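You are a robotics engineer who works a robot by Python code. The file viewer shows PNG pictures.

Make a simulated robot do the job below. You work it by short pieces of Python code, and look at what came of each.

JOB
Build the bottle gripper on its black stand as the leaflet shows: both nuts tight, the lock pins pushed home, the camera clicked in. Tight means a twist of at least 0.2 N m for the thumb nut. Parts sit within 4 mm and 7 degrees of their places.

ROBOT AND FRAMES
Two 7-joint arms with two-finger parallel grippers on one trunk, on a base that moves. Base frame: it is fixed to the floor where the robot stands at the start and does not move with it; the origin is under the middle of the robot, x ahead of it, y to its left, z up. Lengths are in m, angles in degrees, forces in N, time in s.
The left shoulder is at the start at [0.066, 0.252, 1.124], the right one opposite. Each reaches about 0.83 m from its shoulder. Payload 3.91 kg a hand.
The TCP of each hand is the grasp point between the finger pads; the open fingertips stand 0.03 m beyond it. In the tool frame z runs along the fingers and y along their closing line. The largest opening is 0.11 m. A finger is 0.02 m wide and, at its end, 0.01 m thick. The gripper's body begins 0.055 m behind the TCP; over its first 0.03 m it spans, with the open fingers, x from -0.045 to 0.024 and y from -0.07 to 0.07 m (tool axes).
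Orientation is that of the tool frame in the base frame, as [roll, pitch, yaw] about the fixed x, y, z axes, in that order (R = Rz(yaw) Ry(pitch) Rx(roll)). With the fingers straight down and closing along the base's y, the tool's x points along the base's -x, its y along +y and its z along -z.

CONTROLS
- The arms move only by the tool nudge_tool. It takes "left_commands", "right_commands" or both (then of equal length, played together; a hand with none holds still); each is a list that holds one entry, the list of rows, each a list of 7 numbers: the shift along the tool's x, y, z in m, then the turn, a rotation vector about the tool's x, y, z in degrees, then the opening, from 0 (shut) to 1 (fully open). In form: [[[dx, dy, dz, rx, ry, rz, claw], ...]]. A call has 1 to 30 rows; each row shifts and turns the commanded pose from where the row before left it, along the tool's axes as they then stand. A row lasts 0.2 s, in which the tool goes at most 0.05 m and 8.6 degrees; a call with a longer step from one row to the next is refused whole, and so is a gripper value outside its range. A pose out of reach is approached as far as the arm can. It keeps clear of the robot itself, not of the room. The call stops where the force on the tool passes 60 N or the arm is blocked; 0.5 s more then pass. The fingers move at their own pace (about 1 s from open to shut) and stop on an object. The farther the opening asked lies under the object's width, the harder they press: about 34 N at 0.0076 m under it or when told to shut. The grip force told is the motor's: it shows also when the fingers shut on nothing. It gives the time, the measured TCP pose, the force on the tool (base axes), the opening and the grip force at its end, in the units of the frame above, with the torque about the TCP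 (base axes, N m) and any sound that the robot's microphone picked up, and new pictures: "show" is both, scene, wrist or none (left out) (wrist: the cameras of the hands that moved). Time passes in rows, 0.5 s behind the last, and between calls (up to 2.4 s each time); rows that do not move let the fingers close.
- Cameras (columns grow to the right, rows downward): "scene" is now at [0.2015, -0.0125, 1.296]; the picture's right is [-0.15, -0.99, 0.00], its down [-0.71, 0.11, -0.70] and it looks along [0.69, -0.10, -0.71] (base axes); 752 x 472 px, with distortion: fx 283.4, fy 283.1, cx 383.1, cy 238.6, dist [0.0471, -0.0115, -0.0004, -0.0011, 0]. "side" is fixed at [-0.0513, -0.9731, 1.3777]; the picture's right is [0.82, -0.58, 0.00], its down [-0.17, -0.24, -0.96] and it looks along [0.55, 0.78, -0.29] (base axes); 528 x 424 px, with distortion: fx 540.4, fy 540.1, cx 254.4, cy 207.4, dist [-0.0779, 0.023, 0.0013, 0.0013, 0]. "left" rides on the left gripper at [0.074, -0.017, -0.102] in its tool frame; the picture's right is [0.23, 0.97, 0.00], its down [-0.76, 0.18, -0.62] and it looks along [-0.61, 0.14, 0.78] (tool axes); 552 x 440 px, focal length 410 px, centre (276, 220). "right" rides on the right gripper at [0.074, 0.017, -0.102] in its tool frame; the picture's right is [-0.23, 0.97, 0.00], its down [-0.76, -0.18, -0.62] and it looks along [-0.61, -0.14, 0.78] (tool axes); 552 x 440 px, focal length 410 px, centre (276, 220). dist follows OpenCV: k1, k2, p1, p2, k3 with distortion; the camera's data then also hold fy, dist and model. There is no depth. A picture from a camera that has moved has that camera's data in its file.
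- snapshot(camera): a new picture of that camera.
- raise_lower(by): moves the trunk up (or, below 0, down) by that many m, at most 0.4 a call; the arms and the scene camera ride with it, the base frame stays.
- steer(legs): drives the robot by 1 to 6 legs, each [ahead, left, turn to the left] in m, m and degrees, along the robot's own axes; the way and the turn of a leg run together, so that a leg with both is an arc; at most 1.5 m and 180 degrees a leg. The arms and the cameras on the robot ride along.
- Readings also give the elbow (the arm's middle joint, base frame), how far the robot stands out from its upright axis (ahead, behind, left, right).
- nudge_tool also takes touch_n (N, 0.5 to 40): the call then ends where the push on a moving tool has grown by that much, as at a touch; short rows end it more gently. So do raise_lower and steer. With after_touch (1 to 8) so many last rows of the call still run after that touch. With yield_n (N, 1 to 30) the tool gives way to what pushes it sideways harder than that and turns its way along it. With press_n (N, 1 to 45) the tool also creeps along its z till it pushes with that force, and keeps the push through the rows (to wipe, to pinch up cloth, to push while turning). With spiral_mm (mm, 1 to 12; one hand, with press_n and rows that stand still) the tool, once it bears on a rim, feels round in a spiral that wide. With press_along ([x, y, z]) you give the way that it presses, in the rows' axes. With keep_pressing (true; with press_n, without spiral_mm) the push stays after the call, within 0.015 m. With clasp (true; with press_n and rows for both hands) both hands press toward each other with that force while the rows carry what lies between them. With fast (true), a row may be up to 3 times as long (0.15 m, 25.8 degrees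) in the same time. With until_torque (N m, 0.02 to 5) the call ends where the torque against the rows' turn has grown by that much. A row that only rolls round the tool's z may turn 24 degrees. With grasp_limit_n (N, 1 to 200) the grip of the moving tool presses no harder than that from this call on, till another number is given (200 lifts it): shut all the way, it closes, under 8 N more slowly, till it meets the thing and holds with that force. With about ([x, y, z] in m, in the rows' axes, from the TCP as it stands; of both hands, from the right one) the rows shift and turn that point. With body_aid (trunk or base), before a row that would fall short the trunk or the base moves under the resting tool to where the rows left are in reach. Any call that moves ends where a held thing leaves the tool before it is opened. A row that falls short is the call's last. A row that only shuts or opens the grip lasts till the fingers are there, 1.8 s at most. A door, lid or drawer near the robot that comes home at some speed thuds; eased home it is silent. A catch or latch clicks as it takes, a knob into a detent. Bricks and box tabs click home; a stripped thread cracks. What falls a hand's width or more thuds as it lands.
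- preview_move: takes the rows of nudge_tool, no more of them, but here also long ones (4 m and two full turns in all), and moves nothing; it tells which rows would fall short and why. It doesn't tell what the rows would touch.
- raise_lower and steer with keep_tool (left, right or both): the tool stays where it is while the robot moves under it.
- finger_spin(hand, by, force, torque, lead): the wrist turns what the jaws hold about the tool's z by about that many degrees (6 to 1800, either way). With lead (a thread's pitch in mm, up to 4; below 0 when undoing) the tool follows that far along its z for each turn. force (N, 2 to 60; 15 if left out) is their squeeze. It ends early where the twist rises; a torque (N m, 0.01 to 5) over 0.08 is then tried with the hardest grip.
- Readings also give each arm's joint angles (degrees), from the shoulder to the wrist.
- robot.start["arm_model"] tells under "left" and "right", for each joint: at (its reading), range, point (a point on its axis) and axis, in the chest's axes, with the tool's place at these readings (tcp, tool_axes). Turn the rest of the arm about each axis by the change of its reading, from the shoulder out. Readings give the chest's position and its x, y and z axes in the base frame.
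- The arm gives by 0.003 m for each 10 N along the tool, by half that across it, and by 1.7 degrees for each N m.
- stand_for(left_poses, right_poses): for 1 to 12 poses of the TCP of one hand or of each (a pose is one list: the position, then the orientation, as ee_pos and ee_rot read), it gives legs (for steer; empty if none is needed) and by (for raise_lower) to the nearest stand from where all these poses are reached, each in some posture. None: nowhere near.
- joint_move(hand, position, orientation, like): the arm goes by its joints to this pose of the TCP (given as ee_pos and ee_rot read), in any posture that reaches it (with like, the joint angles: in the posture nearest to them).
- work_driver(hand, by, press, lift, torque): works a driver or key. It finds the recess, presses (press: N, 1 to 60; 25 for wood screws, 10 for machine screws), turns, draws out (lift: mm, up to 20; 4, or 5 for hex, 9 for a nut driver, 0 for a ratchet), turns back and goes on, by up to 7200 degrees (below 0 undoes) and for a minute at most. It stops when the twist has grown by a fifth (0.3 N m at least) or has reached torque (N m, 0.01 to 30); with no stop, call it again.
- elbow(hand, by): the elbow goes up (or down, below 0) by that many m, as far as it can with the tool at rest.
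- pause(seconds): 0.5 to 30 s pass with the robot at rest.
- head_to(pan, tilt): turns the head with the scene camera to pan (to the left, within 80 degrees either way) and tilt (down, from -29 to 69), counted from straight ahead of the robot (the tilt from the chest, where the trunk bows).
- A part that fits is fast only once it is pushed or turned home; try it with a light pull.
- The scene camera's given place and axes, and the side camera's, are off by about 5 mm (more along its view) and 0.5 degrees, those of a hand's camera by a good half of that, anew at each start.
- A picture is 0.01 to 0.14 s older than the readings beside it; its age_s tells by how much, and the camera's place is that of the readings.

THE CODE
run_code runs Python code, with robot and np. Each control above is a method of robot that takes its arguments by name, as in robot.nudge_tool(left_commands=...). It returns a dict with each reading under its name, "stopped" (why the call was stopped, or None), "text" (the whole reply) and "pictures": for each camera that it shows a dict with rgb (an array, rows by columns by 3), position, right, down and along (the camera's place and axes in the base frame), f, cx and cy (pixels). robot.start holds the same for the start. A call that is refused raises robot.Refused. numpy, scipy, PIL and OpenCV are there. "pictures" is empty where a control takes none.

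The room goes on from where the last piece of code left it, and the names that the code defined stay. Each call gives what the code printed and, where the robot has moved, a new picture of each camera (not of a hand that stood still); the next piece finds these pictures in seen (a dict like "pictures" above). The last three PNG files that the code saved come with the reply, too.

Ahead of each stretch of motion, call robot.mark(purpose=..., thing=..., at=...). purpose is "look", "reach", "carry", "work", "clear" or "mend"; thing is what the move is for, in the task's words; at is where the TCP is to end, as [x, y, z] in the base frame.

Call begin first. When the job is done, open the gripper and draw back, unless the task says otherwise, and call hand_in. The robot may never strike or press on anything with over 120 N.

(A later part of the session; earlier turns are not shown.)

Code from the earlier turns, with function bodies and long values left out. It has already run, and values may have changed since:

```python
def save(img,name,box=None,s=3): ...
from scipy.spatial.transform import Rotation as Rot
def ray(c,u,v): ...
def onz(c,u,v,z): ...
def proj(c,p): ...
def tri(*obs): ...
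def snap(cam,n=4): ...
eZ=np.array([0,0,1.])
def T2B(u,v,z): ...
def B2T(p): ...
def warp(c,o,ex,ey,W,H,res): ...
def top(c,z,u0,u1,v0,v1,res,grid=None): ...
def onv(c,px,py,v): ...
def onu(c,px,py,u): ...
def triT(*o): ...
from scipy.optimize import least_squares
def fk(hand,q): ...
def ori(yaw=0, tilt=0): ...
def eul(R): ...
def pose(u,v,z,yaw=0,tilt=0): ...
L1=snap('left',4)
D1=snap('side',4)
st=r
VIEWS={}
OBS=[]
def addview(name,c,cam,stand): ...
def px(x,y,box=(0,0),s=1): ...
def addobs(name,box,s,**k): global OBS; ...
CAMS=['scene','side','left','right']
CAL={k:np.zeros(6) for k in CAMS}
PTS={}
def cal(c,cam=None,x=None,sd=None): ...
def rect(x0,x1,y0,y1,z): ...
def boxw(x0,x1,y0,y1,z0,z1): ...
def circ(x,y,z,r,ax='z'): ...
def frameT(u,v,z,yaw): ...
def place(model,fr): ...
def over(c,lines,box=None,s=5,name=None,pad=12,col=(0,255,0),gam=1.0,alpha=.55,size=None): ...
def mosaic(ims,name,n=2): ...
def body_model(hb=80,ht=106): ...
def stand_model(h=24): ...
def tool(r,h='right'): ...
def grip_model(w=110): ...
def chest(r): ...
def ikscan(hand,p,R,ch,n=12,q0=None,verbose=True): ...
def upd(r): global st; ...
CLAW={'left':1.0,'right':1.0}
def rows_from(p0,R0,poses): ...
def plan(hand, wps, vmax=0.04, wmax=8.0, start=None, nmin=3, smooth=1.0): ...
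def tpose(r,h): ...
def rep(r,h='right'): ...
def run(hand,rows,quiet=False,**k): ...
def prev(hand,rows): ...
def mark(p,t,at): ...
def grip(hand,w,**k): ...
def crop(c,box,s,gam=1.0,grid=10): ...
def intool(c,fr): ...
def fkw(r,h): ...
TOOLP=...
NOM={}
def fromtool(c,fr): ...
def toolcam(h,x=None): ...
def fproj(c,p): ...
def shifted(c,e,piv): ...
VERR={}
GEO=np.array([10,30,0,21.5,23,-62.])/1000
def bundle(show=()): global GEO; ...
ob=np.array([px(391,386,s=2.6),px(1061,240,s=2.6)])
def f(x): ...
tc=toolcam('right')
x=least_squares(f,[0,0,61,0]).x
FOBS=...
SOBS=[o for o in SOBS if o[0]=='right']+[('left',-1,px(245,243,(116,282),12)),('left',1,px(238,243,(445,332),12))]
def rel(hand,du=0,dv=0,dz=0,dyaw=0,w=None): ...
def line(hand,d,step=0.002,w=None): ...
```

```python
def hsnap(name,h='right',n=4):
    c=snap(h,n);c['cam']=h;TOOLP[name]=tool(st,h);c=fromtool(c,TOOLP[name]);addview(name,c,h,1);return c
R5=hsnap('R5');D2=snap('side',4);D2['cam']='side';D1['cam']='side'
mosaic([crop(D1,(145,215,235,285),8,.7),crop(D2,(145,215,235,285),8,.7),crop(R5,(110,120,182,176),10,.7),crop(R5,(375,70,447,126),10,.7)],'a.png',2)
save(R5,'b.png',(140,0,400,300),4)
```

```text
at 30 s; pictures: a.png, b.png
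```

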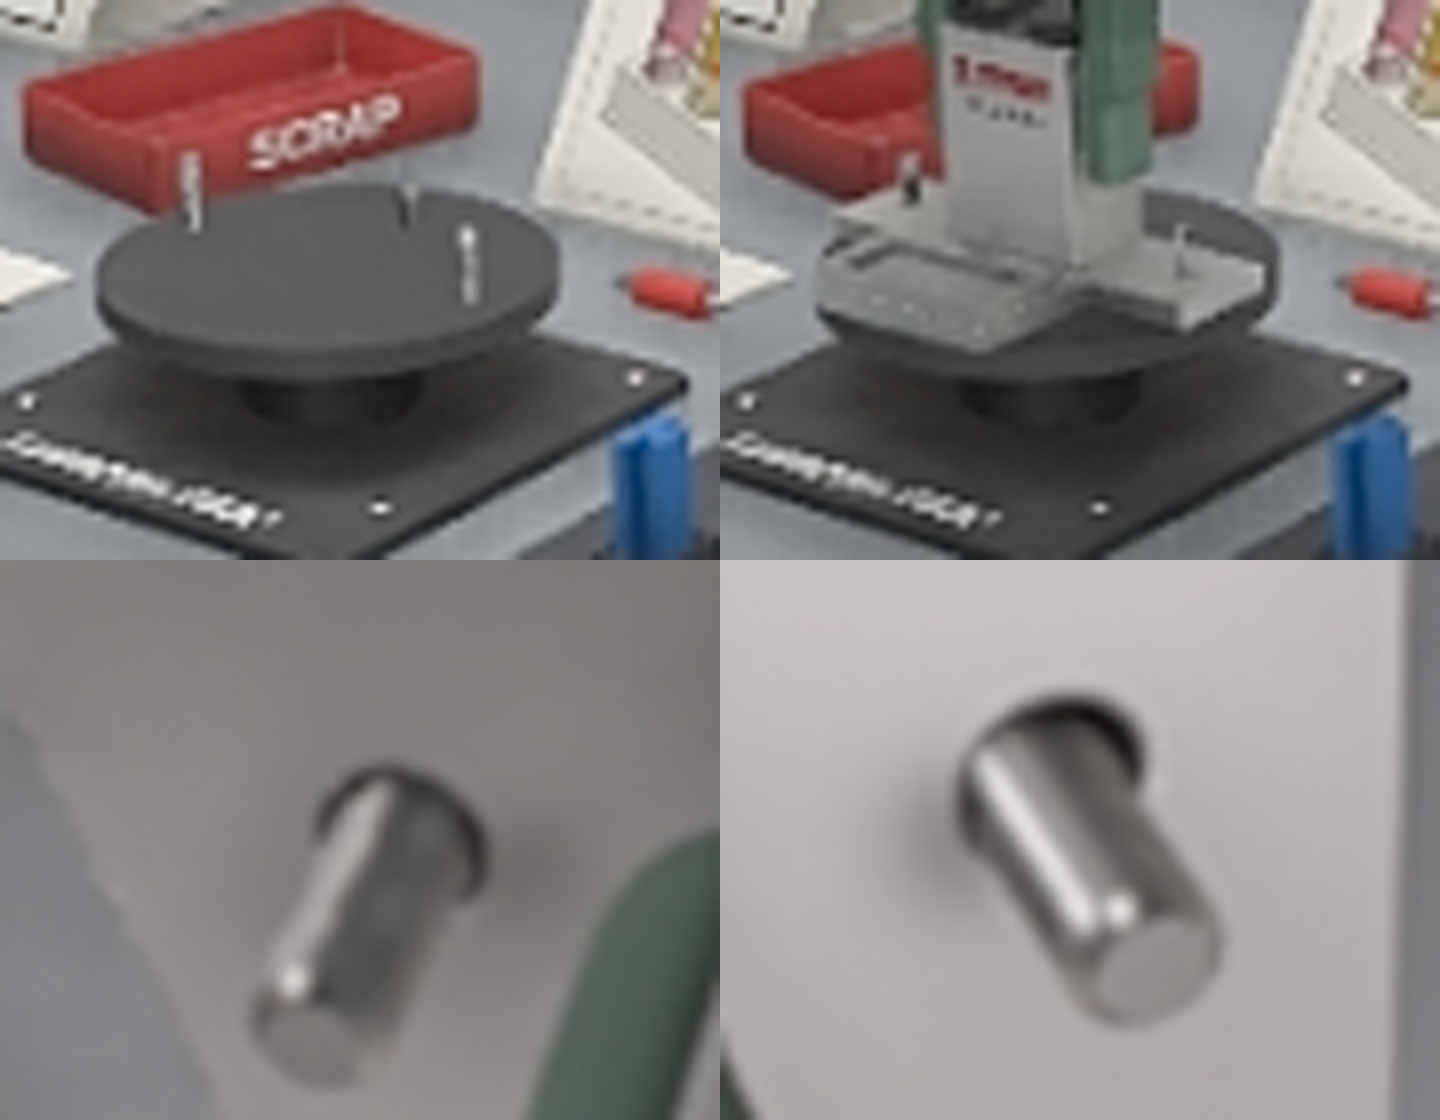

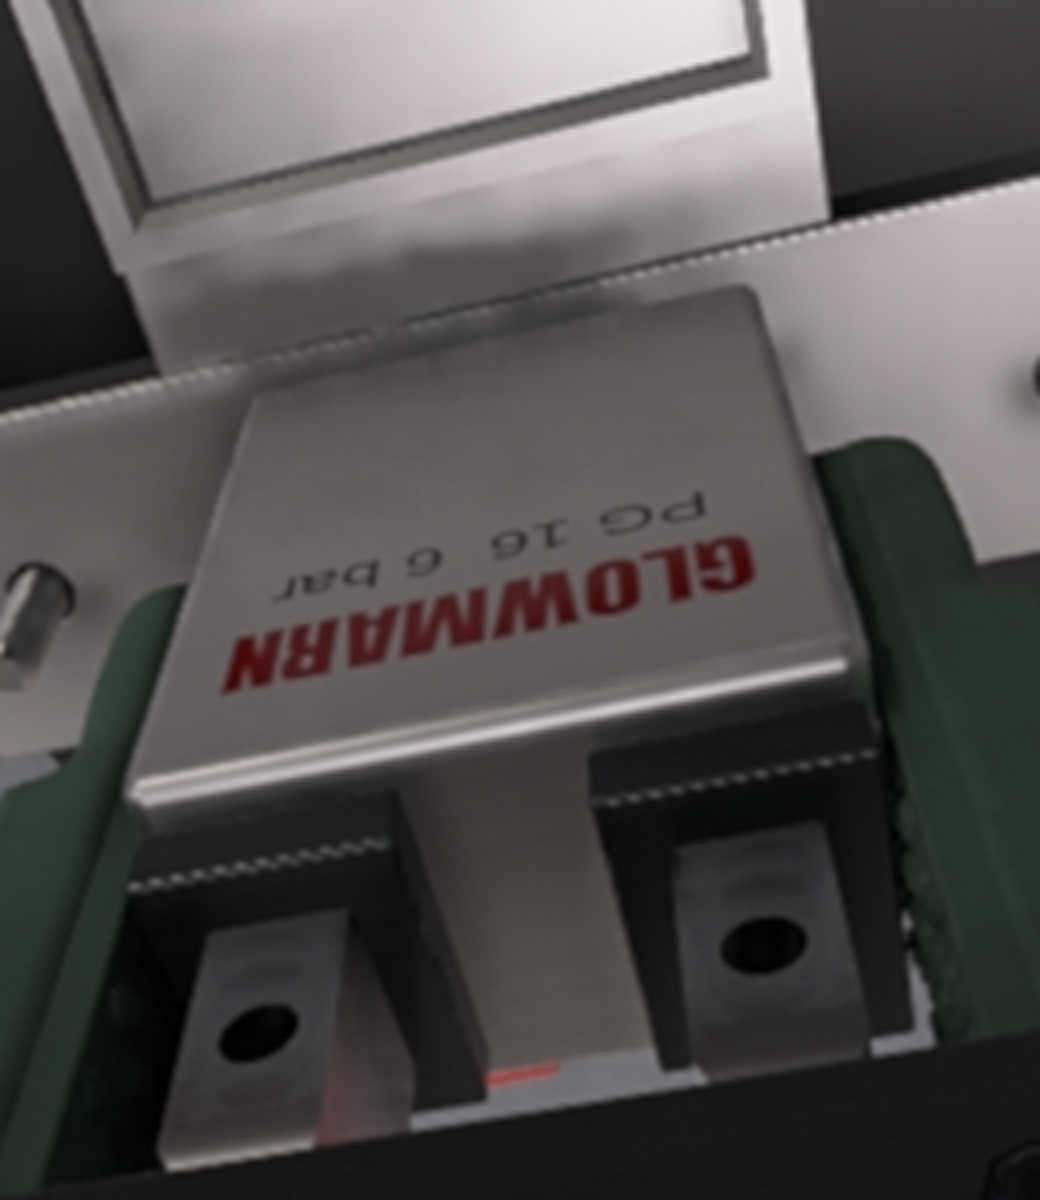

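```python
r=run('right',line('right',-0.002*eZ,.001)+[[0,0,0,0,0,0,0]]);rseat=r
if r['right_ft_force'][2]>0:
    p,R=tool(st)
    mark('clear','gripper body',p+.085*eZ)
    r=grip('right',.068,quiet=True)
    mark('reach','thumb nut',T2B(.5445,-.3675,.881))
    r=run('right',plan('right',[(p+.10*eZ,None,.068),(T2B(.5445,-.3675,1.04),ori(91),.05),(T2B(.5445,-.3675,.915),ori(91),.045)]))
    R6=hsnap('R6')
    nut=[circ(0,0,0,12),circ(0,0,14,12),circ(0,0,14,3)]
    over(R6,place(nut,frameT(.5445,-.3675,.847,0)),box=(0,0,552,300),s=2.6,name='a.png');
```

```text
t 30.9 right [ 0.5509 -0.0493  0.9648] [ 1. -0.  0.] F [ 1.  -0.2  3. ] M [ 0.2   0.24 -0.05] w 0.0518 gf 34.3 q [102.4, 17.7, -97.5, 86.9, 87.3, -81.3, 68.9] elb [ 0.42 -0.32  1.2 ] stop None
    ["right joints allow a turn about the tool's z of: [100.0, -240.0]"]
t 36.5 right [ 0.5441 -0.3678  0.9131] [90.9  0.1  0.1] F [ 0.3 -0.4  0. ] M [ 0.02  0.02 -0.03] w 0.0463 gf 0.1 q [96.3, 58.4, -97.8, 93.5, 84.1, -74.6, -54.6] elb [ 0.29 -0.52  1.19] stop None
    ["right joints allow a turn about the tool's z of: [220.0, -110.0]"]
at 37 s; pictures: scene, right, side, a.png
```

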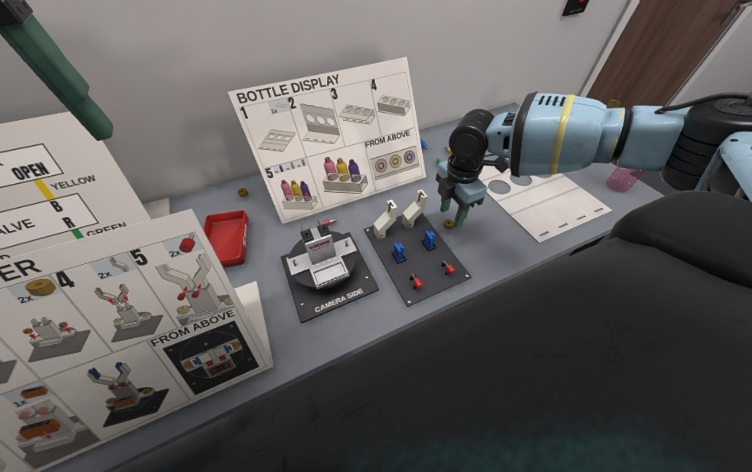

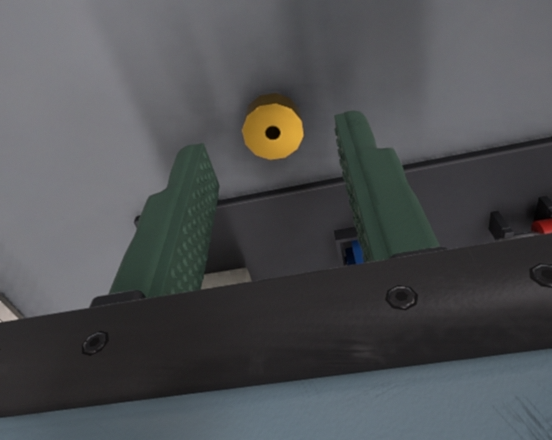

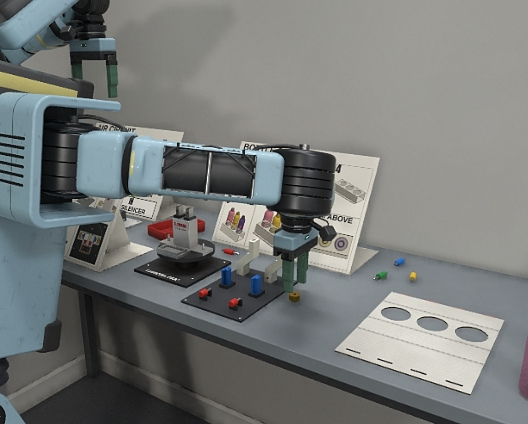

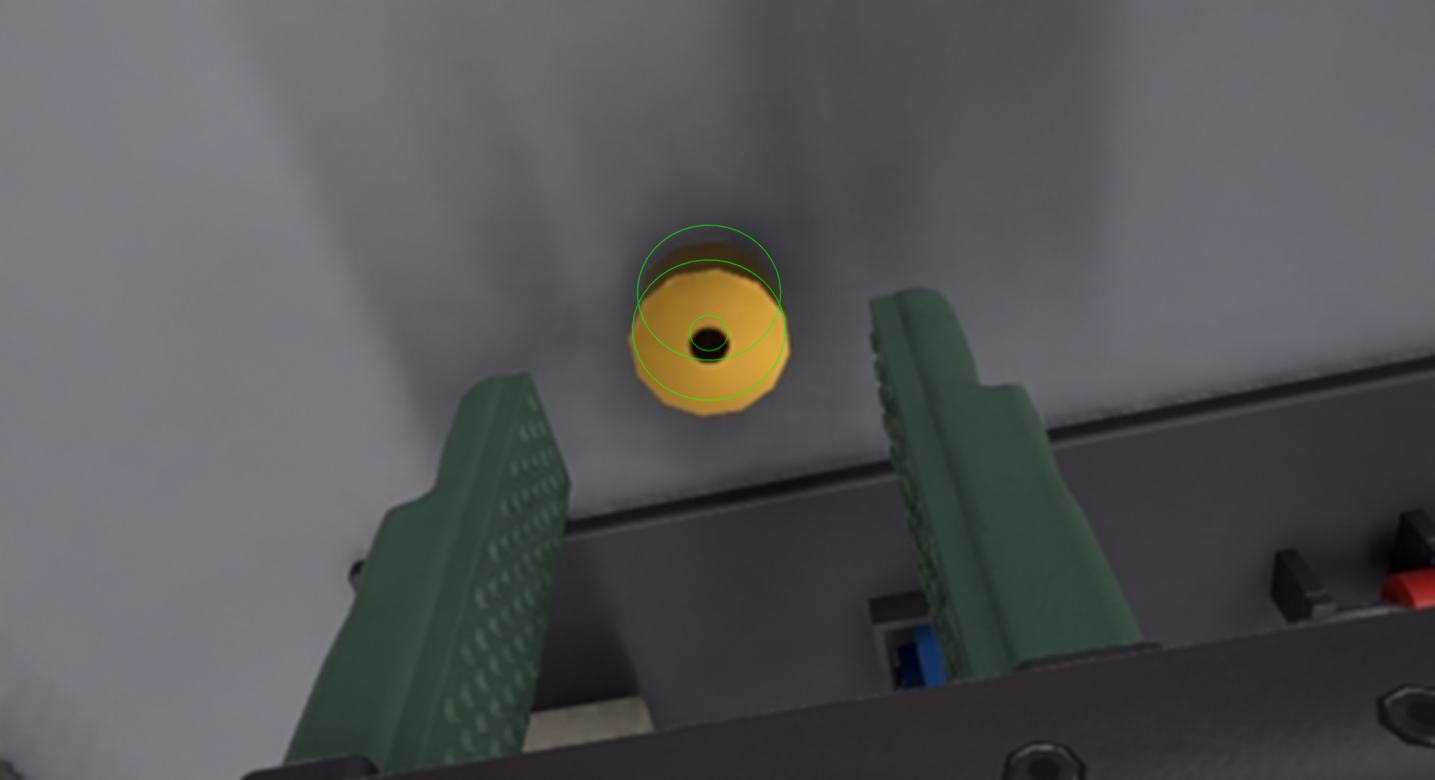

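```python
addobs('R6',(0,0),2.6,n1=(709,345))
addobs('R5',(110,120),10,stR=(313,482));addobs('R5',(375,70),10,stL=(435,408))
addobs('R5',(0,0),1,tBL=(122,218.5))
FOBS+=[('right',1,-1,46.3,px(529,373,s=2.6)),('right',-1,-1,46.3,px(571,482,s=2.6)),('right',1,1,46.3,px(869,299,s=2.6))]
bundle(('stL','stR','n1','hF','hN'))
def topc(c,z,u,v,half,res,grid=0.005,gam=1.0,err=None):
    cc=cal(c)
    if err: cc=shifted(cc,VERR[err],TOOLP[err][0])
    if gam!=1: cc['rgb']=(255*(np.asarray(cc['rgb'])/255.)**gam).astype(np.uint8)
    return top(cc,z,u-half,u+half,v-half,v+half,res,grid)
mosaic([topc(R6,B2T(PTS['n1'])[2],.5445,-.367,.02,.00005,err='R6'),crop(D1,(274,276,314,316),20)],'a.png')
```

```text
scene [ 0.2  2.3 -1.4] [-0.01 -0.77  0.12] +- [0.8 1.2 1. ] [0.1  0.09 0.08]
side [ 1.9  0.3 -1.2] [ 0.13  0.08 -0.04] +- [2.7 2.9 2.2] [0.17 0.16 0.17]
left [0.3 0.7 3.7] [ 0.05 -0.38 -0.24] +- [0.2 0.7 0.9] [0.11 0.09 0.08]
right [ 0.5  0.5 -0.4] [-0.2   0.34 -0.06] +- [0.2 0.7 0.9] [0.1  0.08 0.07]
geo [  9.5328  31.7651   0.686   22.9641  25.3173 -61.706 ]
hF [ 0.6031 -0.4263  0.855 ]
hN [ 0.4918 -0.4351  0.8549]
n1 [ 0.5442 -0.3674  0.8622]
stL [0.5511 0.0059 0.9209]
stR [ 0.5526 -0.1064  0.9209]
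S0 rms 0.21 (array([0. , 0.6, 0.2]), array([-0.  ,  0.05,  0.02])) {}
S1 rms 0.25 (array([ 0.5, -0.3, -0.2]), array([ 0.04,  0.05, -0.01])) {}
S2 rms 0.36 (array([ 0.2,  0.4, -0.3]), array([-0.03, -0.01,  0.02])) {'cFL': [-0.3, 1.0]}
S4 rms 0.25 (array([ 0.6, -0. , -0.1]), array([ 0.02,  0.01, -0.02])) {}
S5 rms 0.26 (array([-0. ,  0.1,  0.5]), array([0.01, 0.01, 0.02])) {}
R0 rms 0.28 (array([ 0.2, -0.3, -0.3]), array([-0.08,  0.03,  0.01])) {}
R1 rms 0.25 (array([ 0. ,  0.4, -0.4]), array([ 0.06, -0.03, -0.02])) {}
L0 rms 0.45 (array([-1.4,  0.7,  0.1]), array([0.08, 0.  , 0.06])) {'key': [1.2, 0.8]}
L1 rms 0.25 (array([-0.8,  0.1,  0.1]), array([-0.09,  0.01, -0.05])) {}
D0 rms 0.30 (array([-0. , -0.1, -0. ]), array([ 0.02, -0.01, -0.01])) {'sFR': [-0.3, 1.0]}
R2 rms 0.19 (array([-0.6,  0. ,  0.5]), array([ 0.01,  0.02, -0.02])) {}
R3 rms 0.12 (array([ 0.2, -0.2, -0.7]), array([-0.01, -0.01,  0.04])) {}
R4 rms 0.27 (array([1.4, 0.3, 0.1]), array([ 0.06,  0.  , -0.01])) {}
R5 rms 0.21 (array([-0.4, -0.7, -0.2]), array([-0.02, -0.  ,  0.03])) {}
R6 rms 0.09 (array([-0.4, -0.9, -0.4]), array([-0.01,  0.  ,  0.  ])) {}
fingers rms 0.31  {}
at 37 s; pictures: a.png
```

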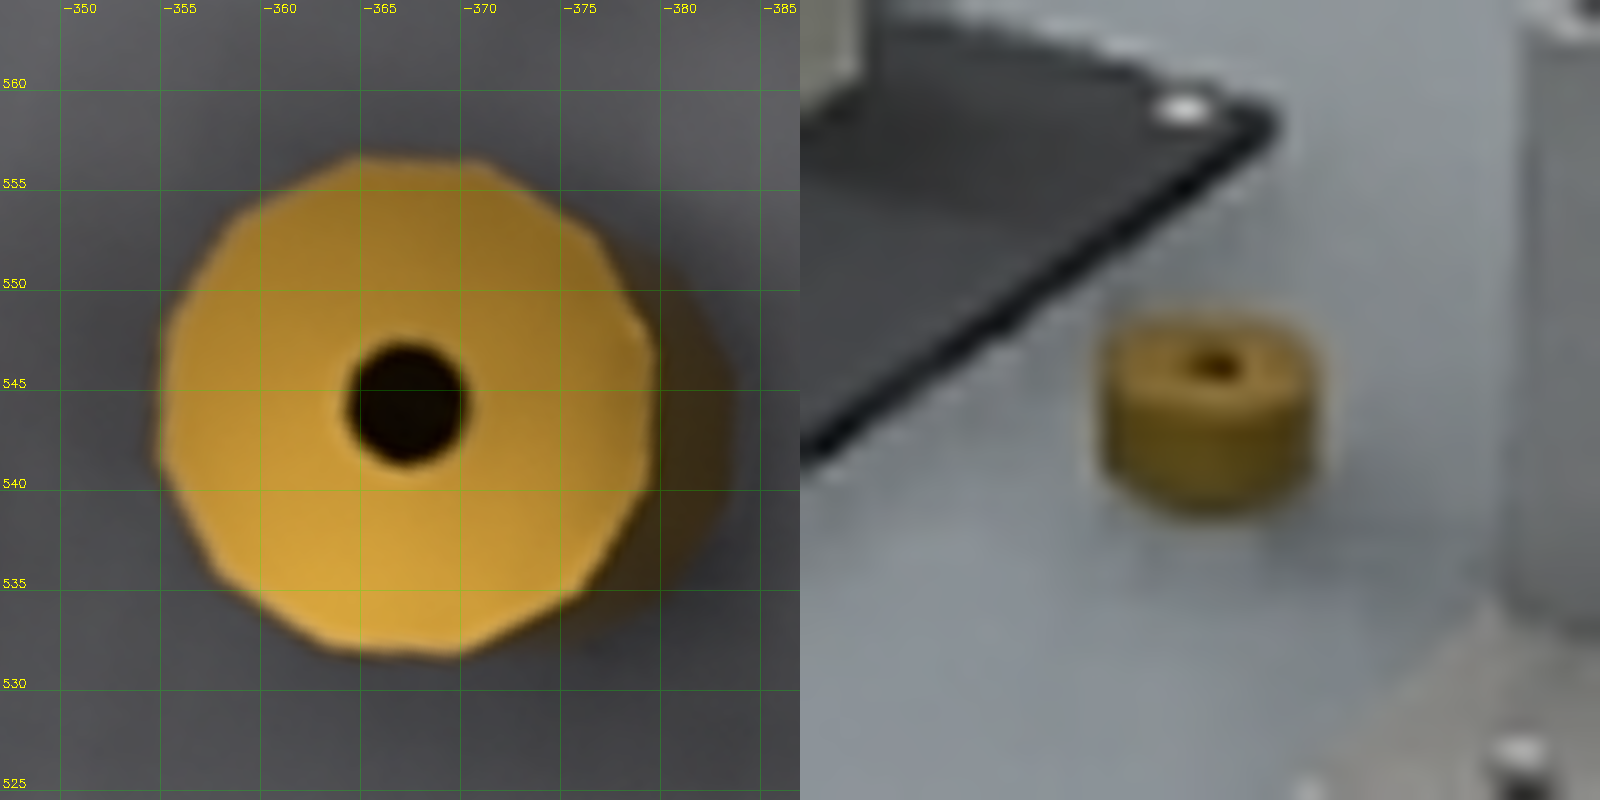

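```python
r=run('right',plan('right',[rel('right',.0005,.0013,-.0295,-4,.036)],vmax=.02))
r=grip('right',0.0,grasp_limit_n=25);R7=hsnap('R7');r7=r
if 0.02<r['right_grip_width']<0.027:
    p,R=tool(st)
    mark('carry','thumb nut',T2B(.5526,-.1064,.95))
    r=run('right',plan('right',[(p+.135*eZ,None),(T2B(.5526,-.115,1.015),ori(115)),(T2B(.5526,-.1064,.972),ori(120))]))
    R8=hsnap('R8');r8=r
    mosaic([crop(R7,(160,80,400,280),3.2),crop(R8,(160,80,400,280),3.2)],'a.png')
```

```text
t 37.8 right [ 0.5458 -0.3676  0.883 ] [87.  -0.   0.1] F [-0.4 -0.4 -0.4] M [-0.01  0.04 -0.02] w 0.0375 gf 0.1 q [93.0, 56.8, -98.1, 90.9, 82.6, -71.6, -51.1] elb [ 0.29 -0.51  1.17] stop None
    ["right joints allow a turn about the tool's z of: [220.0, -120.0]"]
t 38.6 right [ 0.5458 -0.3675  0.8829] [87.  -0.   0.1] F [ 0.1 -0.   0.4] M [-0.01 -0.01  0.02] w 0.0227 gf 21.0 q [92.9, 56.8, -98.1, 90.9, 82.5, -71.5, -51.1] elb [ 0.29 -0.51  1.17] stop None
    ['left_mean force: [-0.01, -0.15, -0.1]', 'right_mean force: [-0.22, -0.1, 0.28]', "right joints allow a turn about the tool's z of: [220.0, -120.0]"]
t 41.7 right [ 0.5516 -0.105   0.9729] [120.1  -0.1   0.1] F [-0.1  0.5  0.3] M [ 0.03 -0.01  0.  ] w 0.0223 gf 19.7 q [102.3, 26.3, -95.6, 92.6, 86.5, -83.2, -53.4] elb [ 0.4  -0.37  1.2 ] stop None
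    ["right joints allow a turn about the tool's z of: [220.0, -110.0]"]
at 42 s; pictures: scene, right, side, a.png
```

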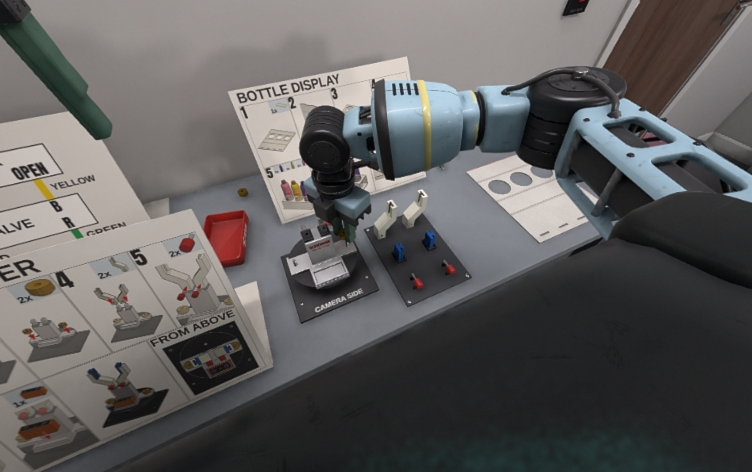

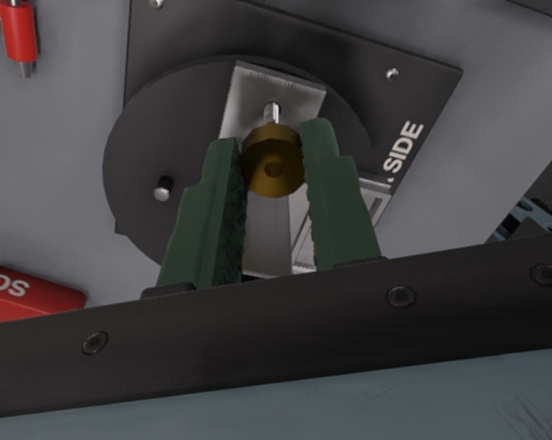

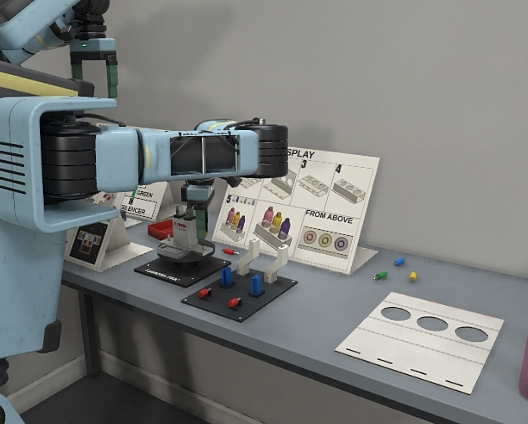

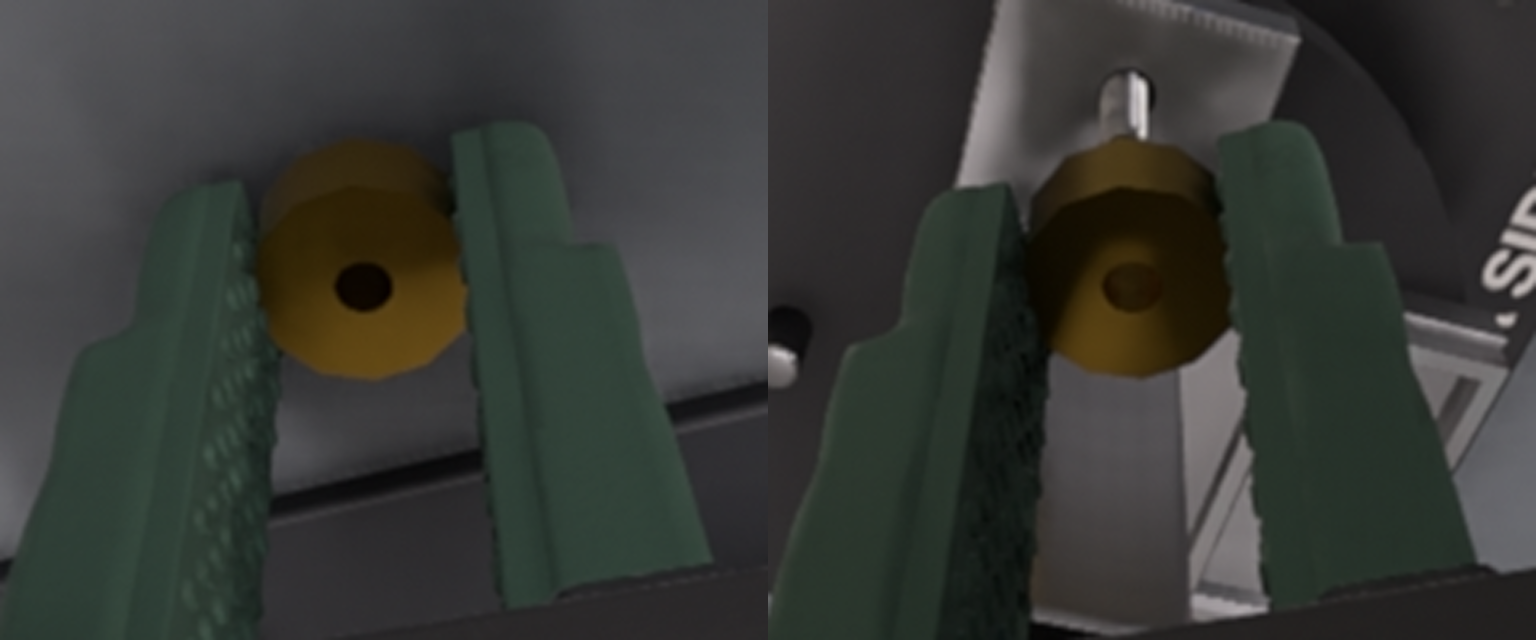

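```python
addobs('R7',(160,80),3.2,n1=(363,286))
tc=toolcam('right')
for z in(19,20,21,22):
    o,d=ray(tc,*px(1134-768,286,(160,80),3.2));print(z,(o+d*(z/1000-o[2])/d[2])*1000)
BODY=frameT(.5518,-.0503,.8965,0.9)
def body_model():
    m=[rect(-19.5,19.5,-70,70,8),circ(0,56,8,3.4),circ(0,-56,8,3.4),circ(0,56,24.4,2.4),circ(0,-56,24.4,2.4),rect(-69,-33,-32,32,12),circ(42.5,0,9,4),circ(0,0,0,72)]
    m+=boxw(-16,16,-26,26,8,78)
    for y in(-16,16): m+=boxw(-8,8,y-4.5,y+4.5,82,104)
    return m
over(R8,place(body_model(),BODY)+[np.array([PTS[k] for k in('sFL','sFR','sBR','sBL')])],box=(90,0,480,290),s=3.8,name='a.png',gam=.7);
```

```text
19 [ 0.572   0.4339 19.    ]
20 [-0.03   0.294 20.   ]
21 [-0.6321  0.1541 21.    ]
22 [-1.2342  0.0141 22.    ]
at 42 s; pictures: a.png
```

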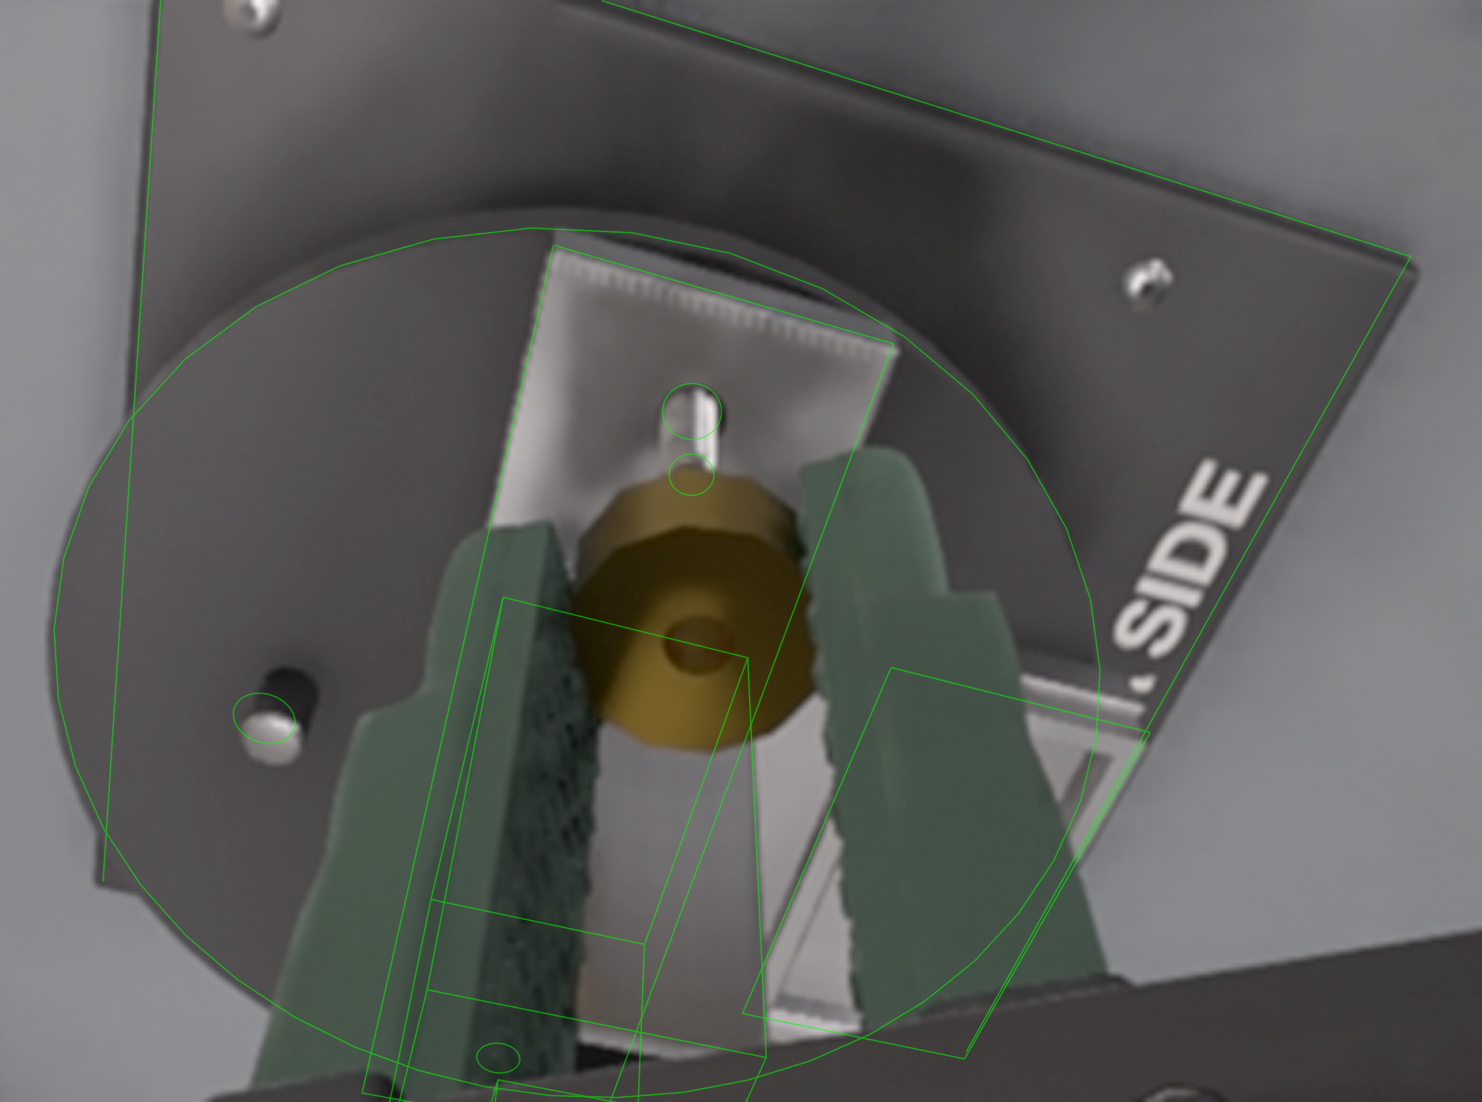

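```python
r=run('right',plan('right',[rel('right',.0011,-.0011,-.014)],vmax=.02))
R9=hsnap('R9')
r=run('right',line('right',-0.018*eZ,.001),touch_n=4)
R10=hsnap('R10')
L=place(body_model(),BODY)
mosaic([over(c,L,box=(180,70,380,270),s=4,gam=.7) for c in(R9,R10)],'a.png')
```

```text
t 42.7 right [ 0.5525 -0.1065  0.9573] [120.   -0.1   0.1] F [ 0.6 -0.1 -0.3] M [-0.   -0.03  0.01] w 0.0223 gf 20.1 q [100.9, 26.4, -96.1, 92.1, 85.3, -82.1, -53.7] elb [ 0.4  -0.37  1.2 ] stop None
    ["right joints allow a turn about the tool's z of: [240.0, -110.0]"]
t 46.2 right [ 0.5536 -0.1072  0.9468] [120.    0.1  -0.1] F [-1.   1.2 -0.4] M [ 0.01  0.01 -0.01] w 0.0223 gf 20.6 q [99.7, 26.2, -96.3, 91.4, 84.3, -81.0, -54.1] elb [ 0.4  -0.37  1.19] stop stopped in row 15 (right hand): the force on the tool changed by as much as was asked; the commanded pose now lies on the row's line, as far along as the tool got
    ["right joints allow a turn about the tool's z of: [230.0, -110.0]", "stopped in row 15 (right hand): the force on the tool changed by as much as was asked; the commanded pose now lies on the row's line, as far along as the tool got"]
at 46 s; pictures: scene, right, side, a.png
```

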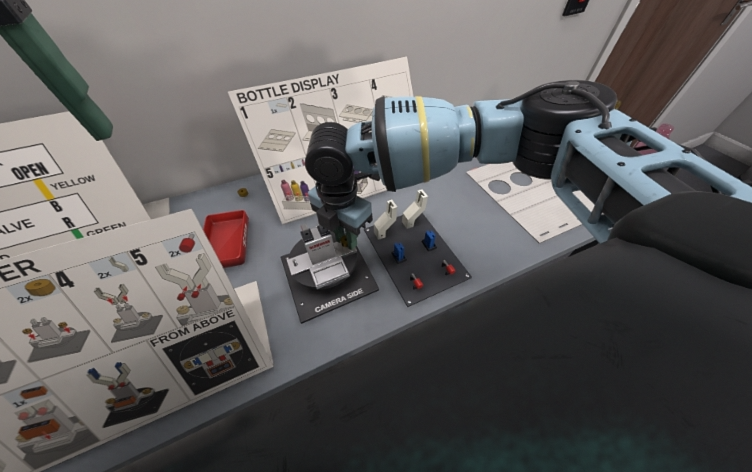

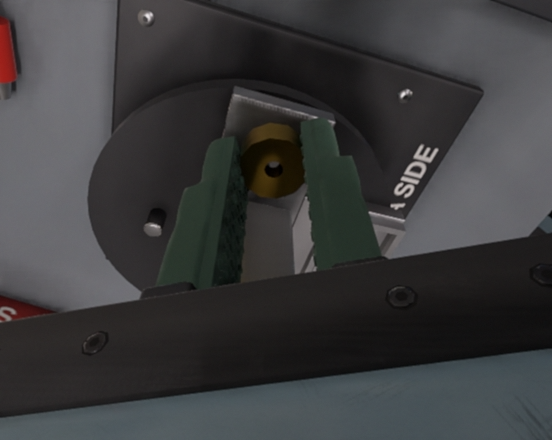

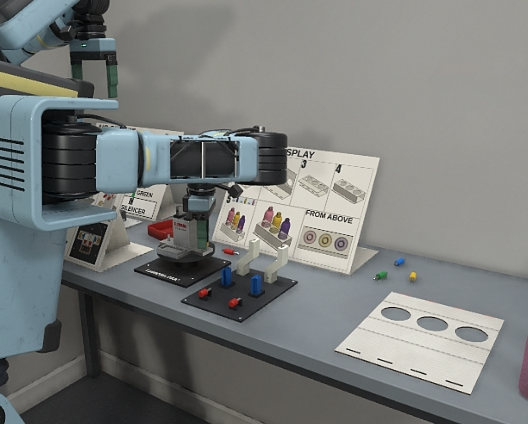

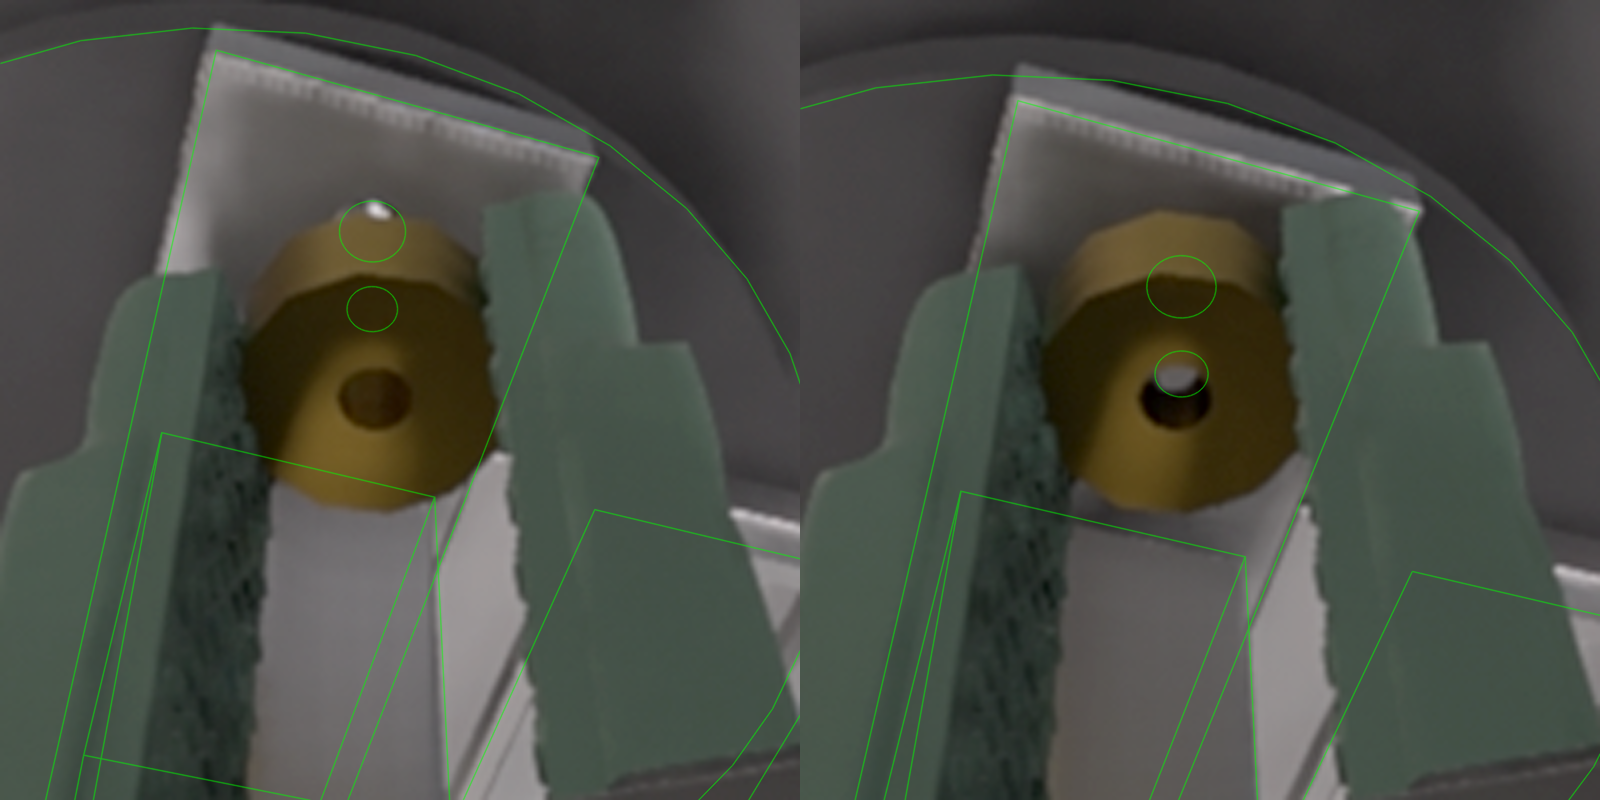

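```python
mark('work','thumb nut',tool(st)[0]-.007*eZ)
r=run('right',[[0,0,0,0,0,0,0]]*5,press_n=4)
S6=snap('scene',4);S6['cam']='scene';D3=snap('side',4);D3['cam']='side'
mosaic([crop(S6,(285,175,395,285),7,.7),crop(D3,(150,170,250,270),7.7,.7)],'a.png')
```

```text
t 47.4 right [ 0.5534 -0.1073  0.9464] [120.1   0.4  -0.3] F [-0.6  0.2  2.7] M [ 0.15 -0.01 -0.03] w 0.0223 gf 19.9 q [99.5, 26.4, -96.2, 91.5, 84.3, -80.8, -54.2] elb [ 0.4  -0.37  1.19] stop None
    ['left_mean force: [-0.16, 0.06, -0.31]', 'right_mean force: [-0.32, 0.16, 2.92]', "right joints allow a turn about the tool's z of: [230.0, -110.0]"]
at 47 s; pictures: scene, side, a.png
```

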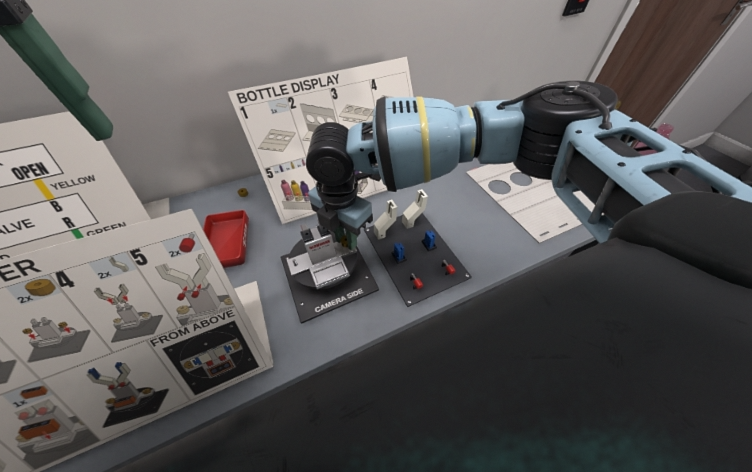

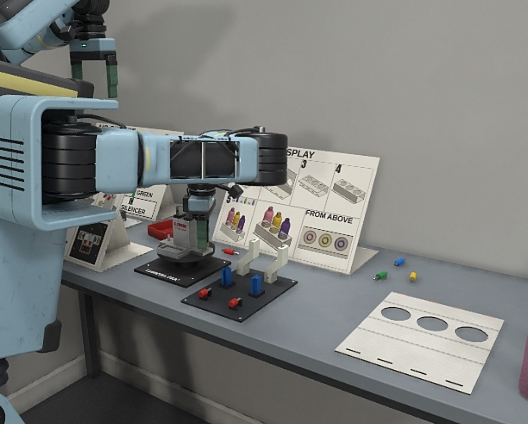

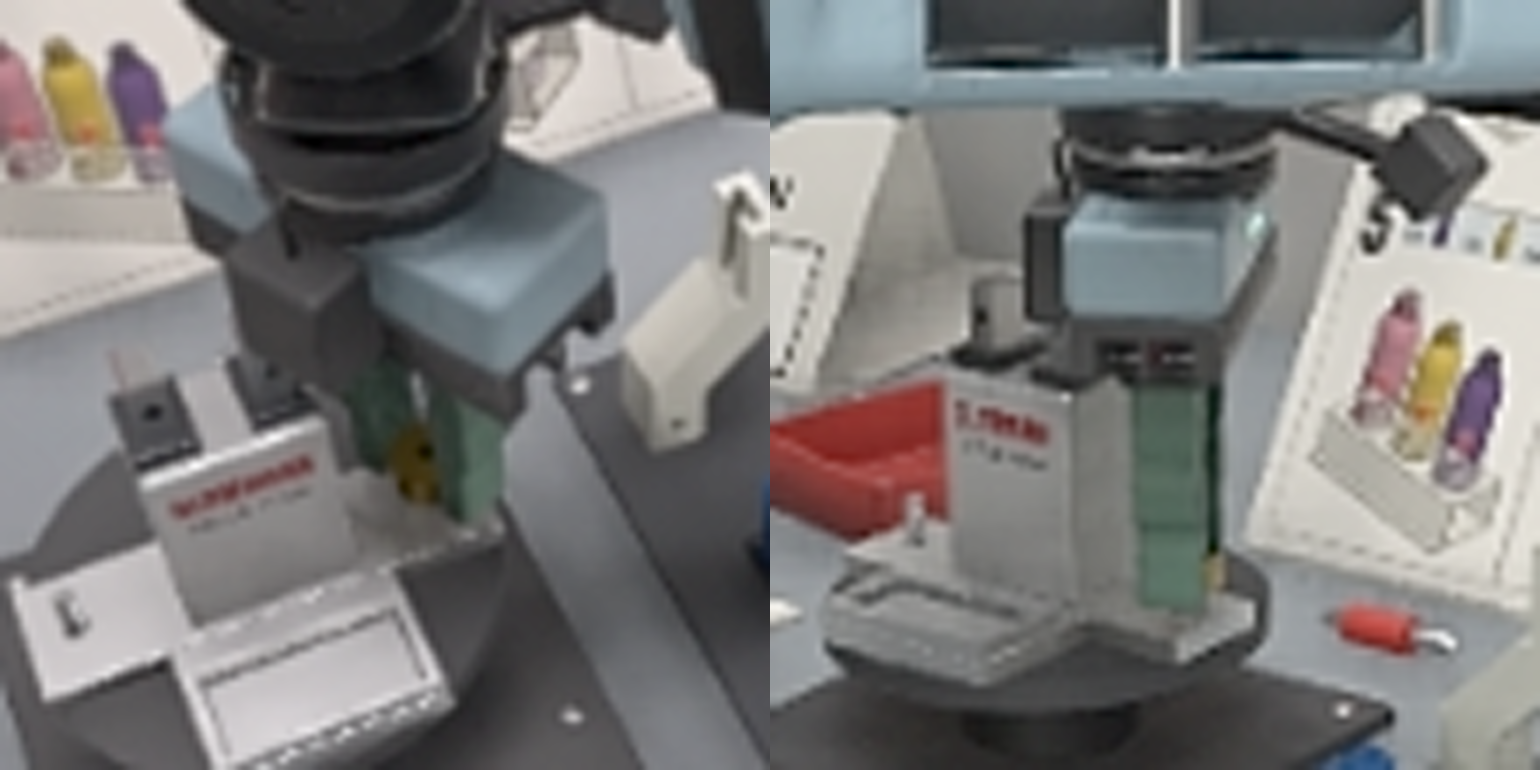

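```python
def grip_model(w=110):
    m=boxw(-22.5,22.5,-54,54,-72,-54)+boxw(-45,-22,-15,15,-95,-56)
    m+=boxw(-10,10,w/2,w/2+15,-40,6)+boxw(-10,10,-w/2-15,-w/2,-40,6)
    return m
fr=tool(st)
mosaic([over(S6,place(grip_model(22.3),fr)+place(body_model(),BODY),box=(285,175,395,285),s=7,gam=.7),over(D3,place(grip_model(22.3),fr)+place(body_model(),BODY),box=(150,170,250,270),s=7.7,gam=.7)],'a.png')
tc=toolcam('right')
for nm,uv in dict(r=px(1026,386,s=2.6),l=px(385,512,s=2.6),r2=px(1140,640,s=2.6),l2=px(287,760,s=2.6)).items():
    o,d=ray(tc,*uv);print(nm,[(o+d*(x-o[0])/d[0])*1000 for x in(.009,.0105)])
ikscan('right',T2B(.5526,-.1064,.94),ori(-119),chest(st));
```

```text
r [array([ 9.    , 38.2796,  3.336 ]), array([10.5   , 37.797 ,  0.8832])]
l [array([  9.    , -38.6605,   3.52  ]), array([ 10.5   , -37.3611,   1.0629])]
r2 [array([  9.   ,  37.956, -38.602]), array([ 10.5   ,  37.4809, -40.0834])]
l2 [array([  9.    , -38.2183, -36.1412]), array([ 10.5   , -36.9292, -37.6797])]
  sw 15 [ 137.   -5. -160.   91.  153.  -34.  157.] margin -13 elbow [ 0.39 -0.21  1.37]
  sw 30 [ 132.    5. -149.   91.  131.  -41.  171.] margin -2 elbow [ 0.4  -0.26  1.35]
  sw 45 [ 126.   13. -137.   91.  115.  -50.  179.] margin -7 elbow [ 0.41 -0.31  1.32]
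  sw 60 [ 118.   19. -124.   91.  103.  -61. -176.] margin -4 elbow [ 0.41 -0.34  1.28]
  sw 75 [ 108.   24. -109.   91.   92.  -72. -175.] margin -3 elbow [ 0.41 -0.36  1.23]
  sw 90 [  97.   26.  -94.   91.   82.  -83. -175.] margin -3 elbow [ 0.4  -0.37  1.17]
  sw 105 [  85.   25.  -78.   91.   72.  -93. -178.] margin -6 elbow [ 0.39 -0.37  1.12]
  sw 120 [  75.   22.  -63.   91.   61. -104.  178.] margin -6 elbow [ 0.37 -0.35  1.07]
  sw 135 [  66.   16.  -49.   91.   49. -113.  171.] margin 1 elbow [ 0.36 -0.32  1.03]
at 47 s; pictures: a.png
```

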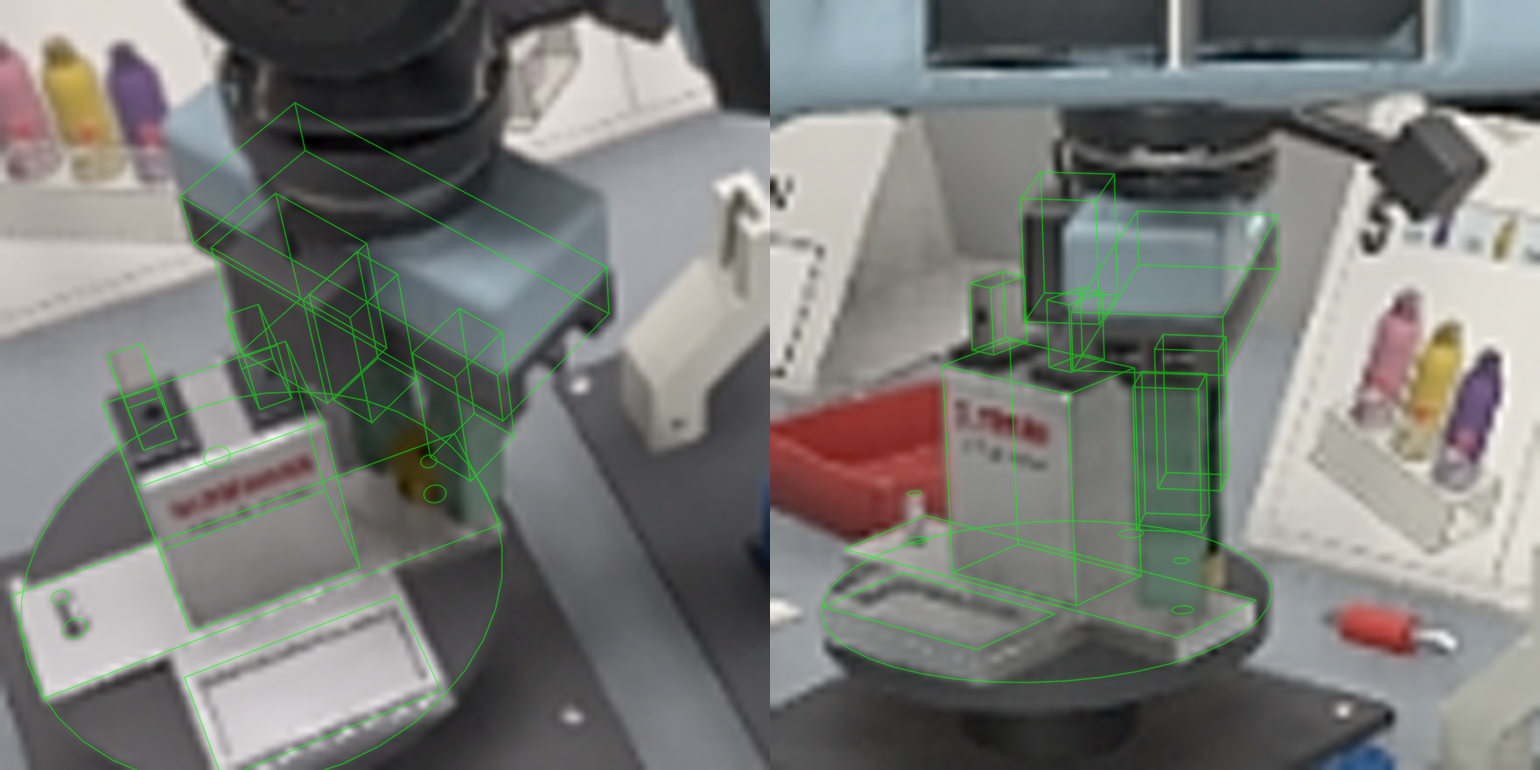

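```python
mark('mend','thumb nut',tool(st)[0]-.004*eZ)
rows=line('right',0.005*eZ,.0025)+[[0,0,0,0,0,6,0]]+[[0,0,0,0,0,14,0]]*12+[[0,0,0,0,0,6,0]]
r=run('right',rows,until_torque=0.2)
if not r['stopped']:
    R11=hsnap('R11')
    mark('work','thumb nut',tool(st)[0]-.011*eZ)
    r=run('right',line('right',-0.018*eZ,.001),touch_n=4)
    R12=hsnap('R12')
    mosaic([over(c,L,box=(180,70,380,270),s=4,gam=.7) for c in(R11,R12)],'a.png')
```

```text
t 50.1 right [ 0.5536 -0.1071  0.9522] [14.9  0.7  0.1] F [-0.4  0.4 -0.7] M [0.04 0.01 0.  ] w 0.0223 gf 20.6 q [96.8, 26.8, -91.5, 92.3, 81.3, -84.2, 51.4] elb [ 0.4  -0.38  1.17] stop stopped in row 12 (right hand): the torque grew by the amount asked; the commanded pose is now the measured one
    ["right joints allow a turn about the tool's z of: [120.0, -220.0]", 'stopped in row 12 (right hand): the torque grew by the amount asked; the commanded pose is now the measured one']
at 50 s; pictures: scene, right, side
```

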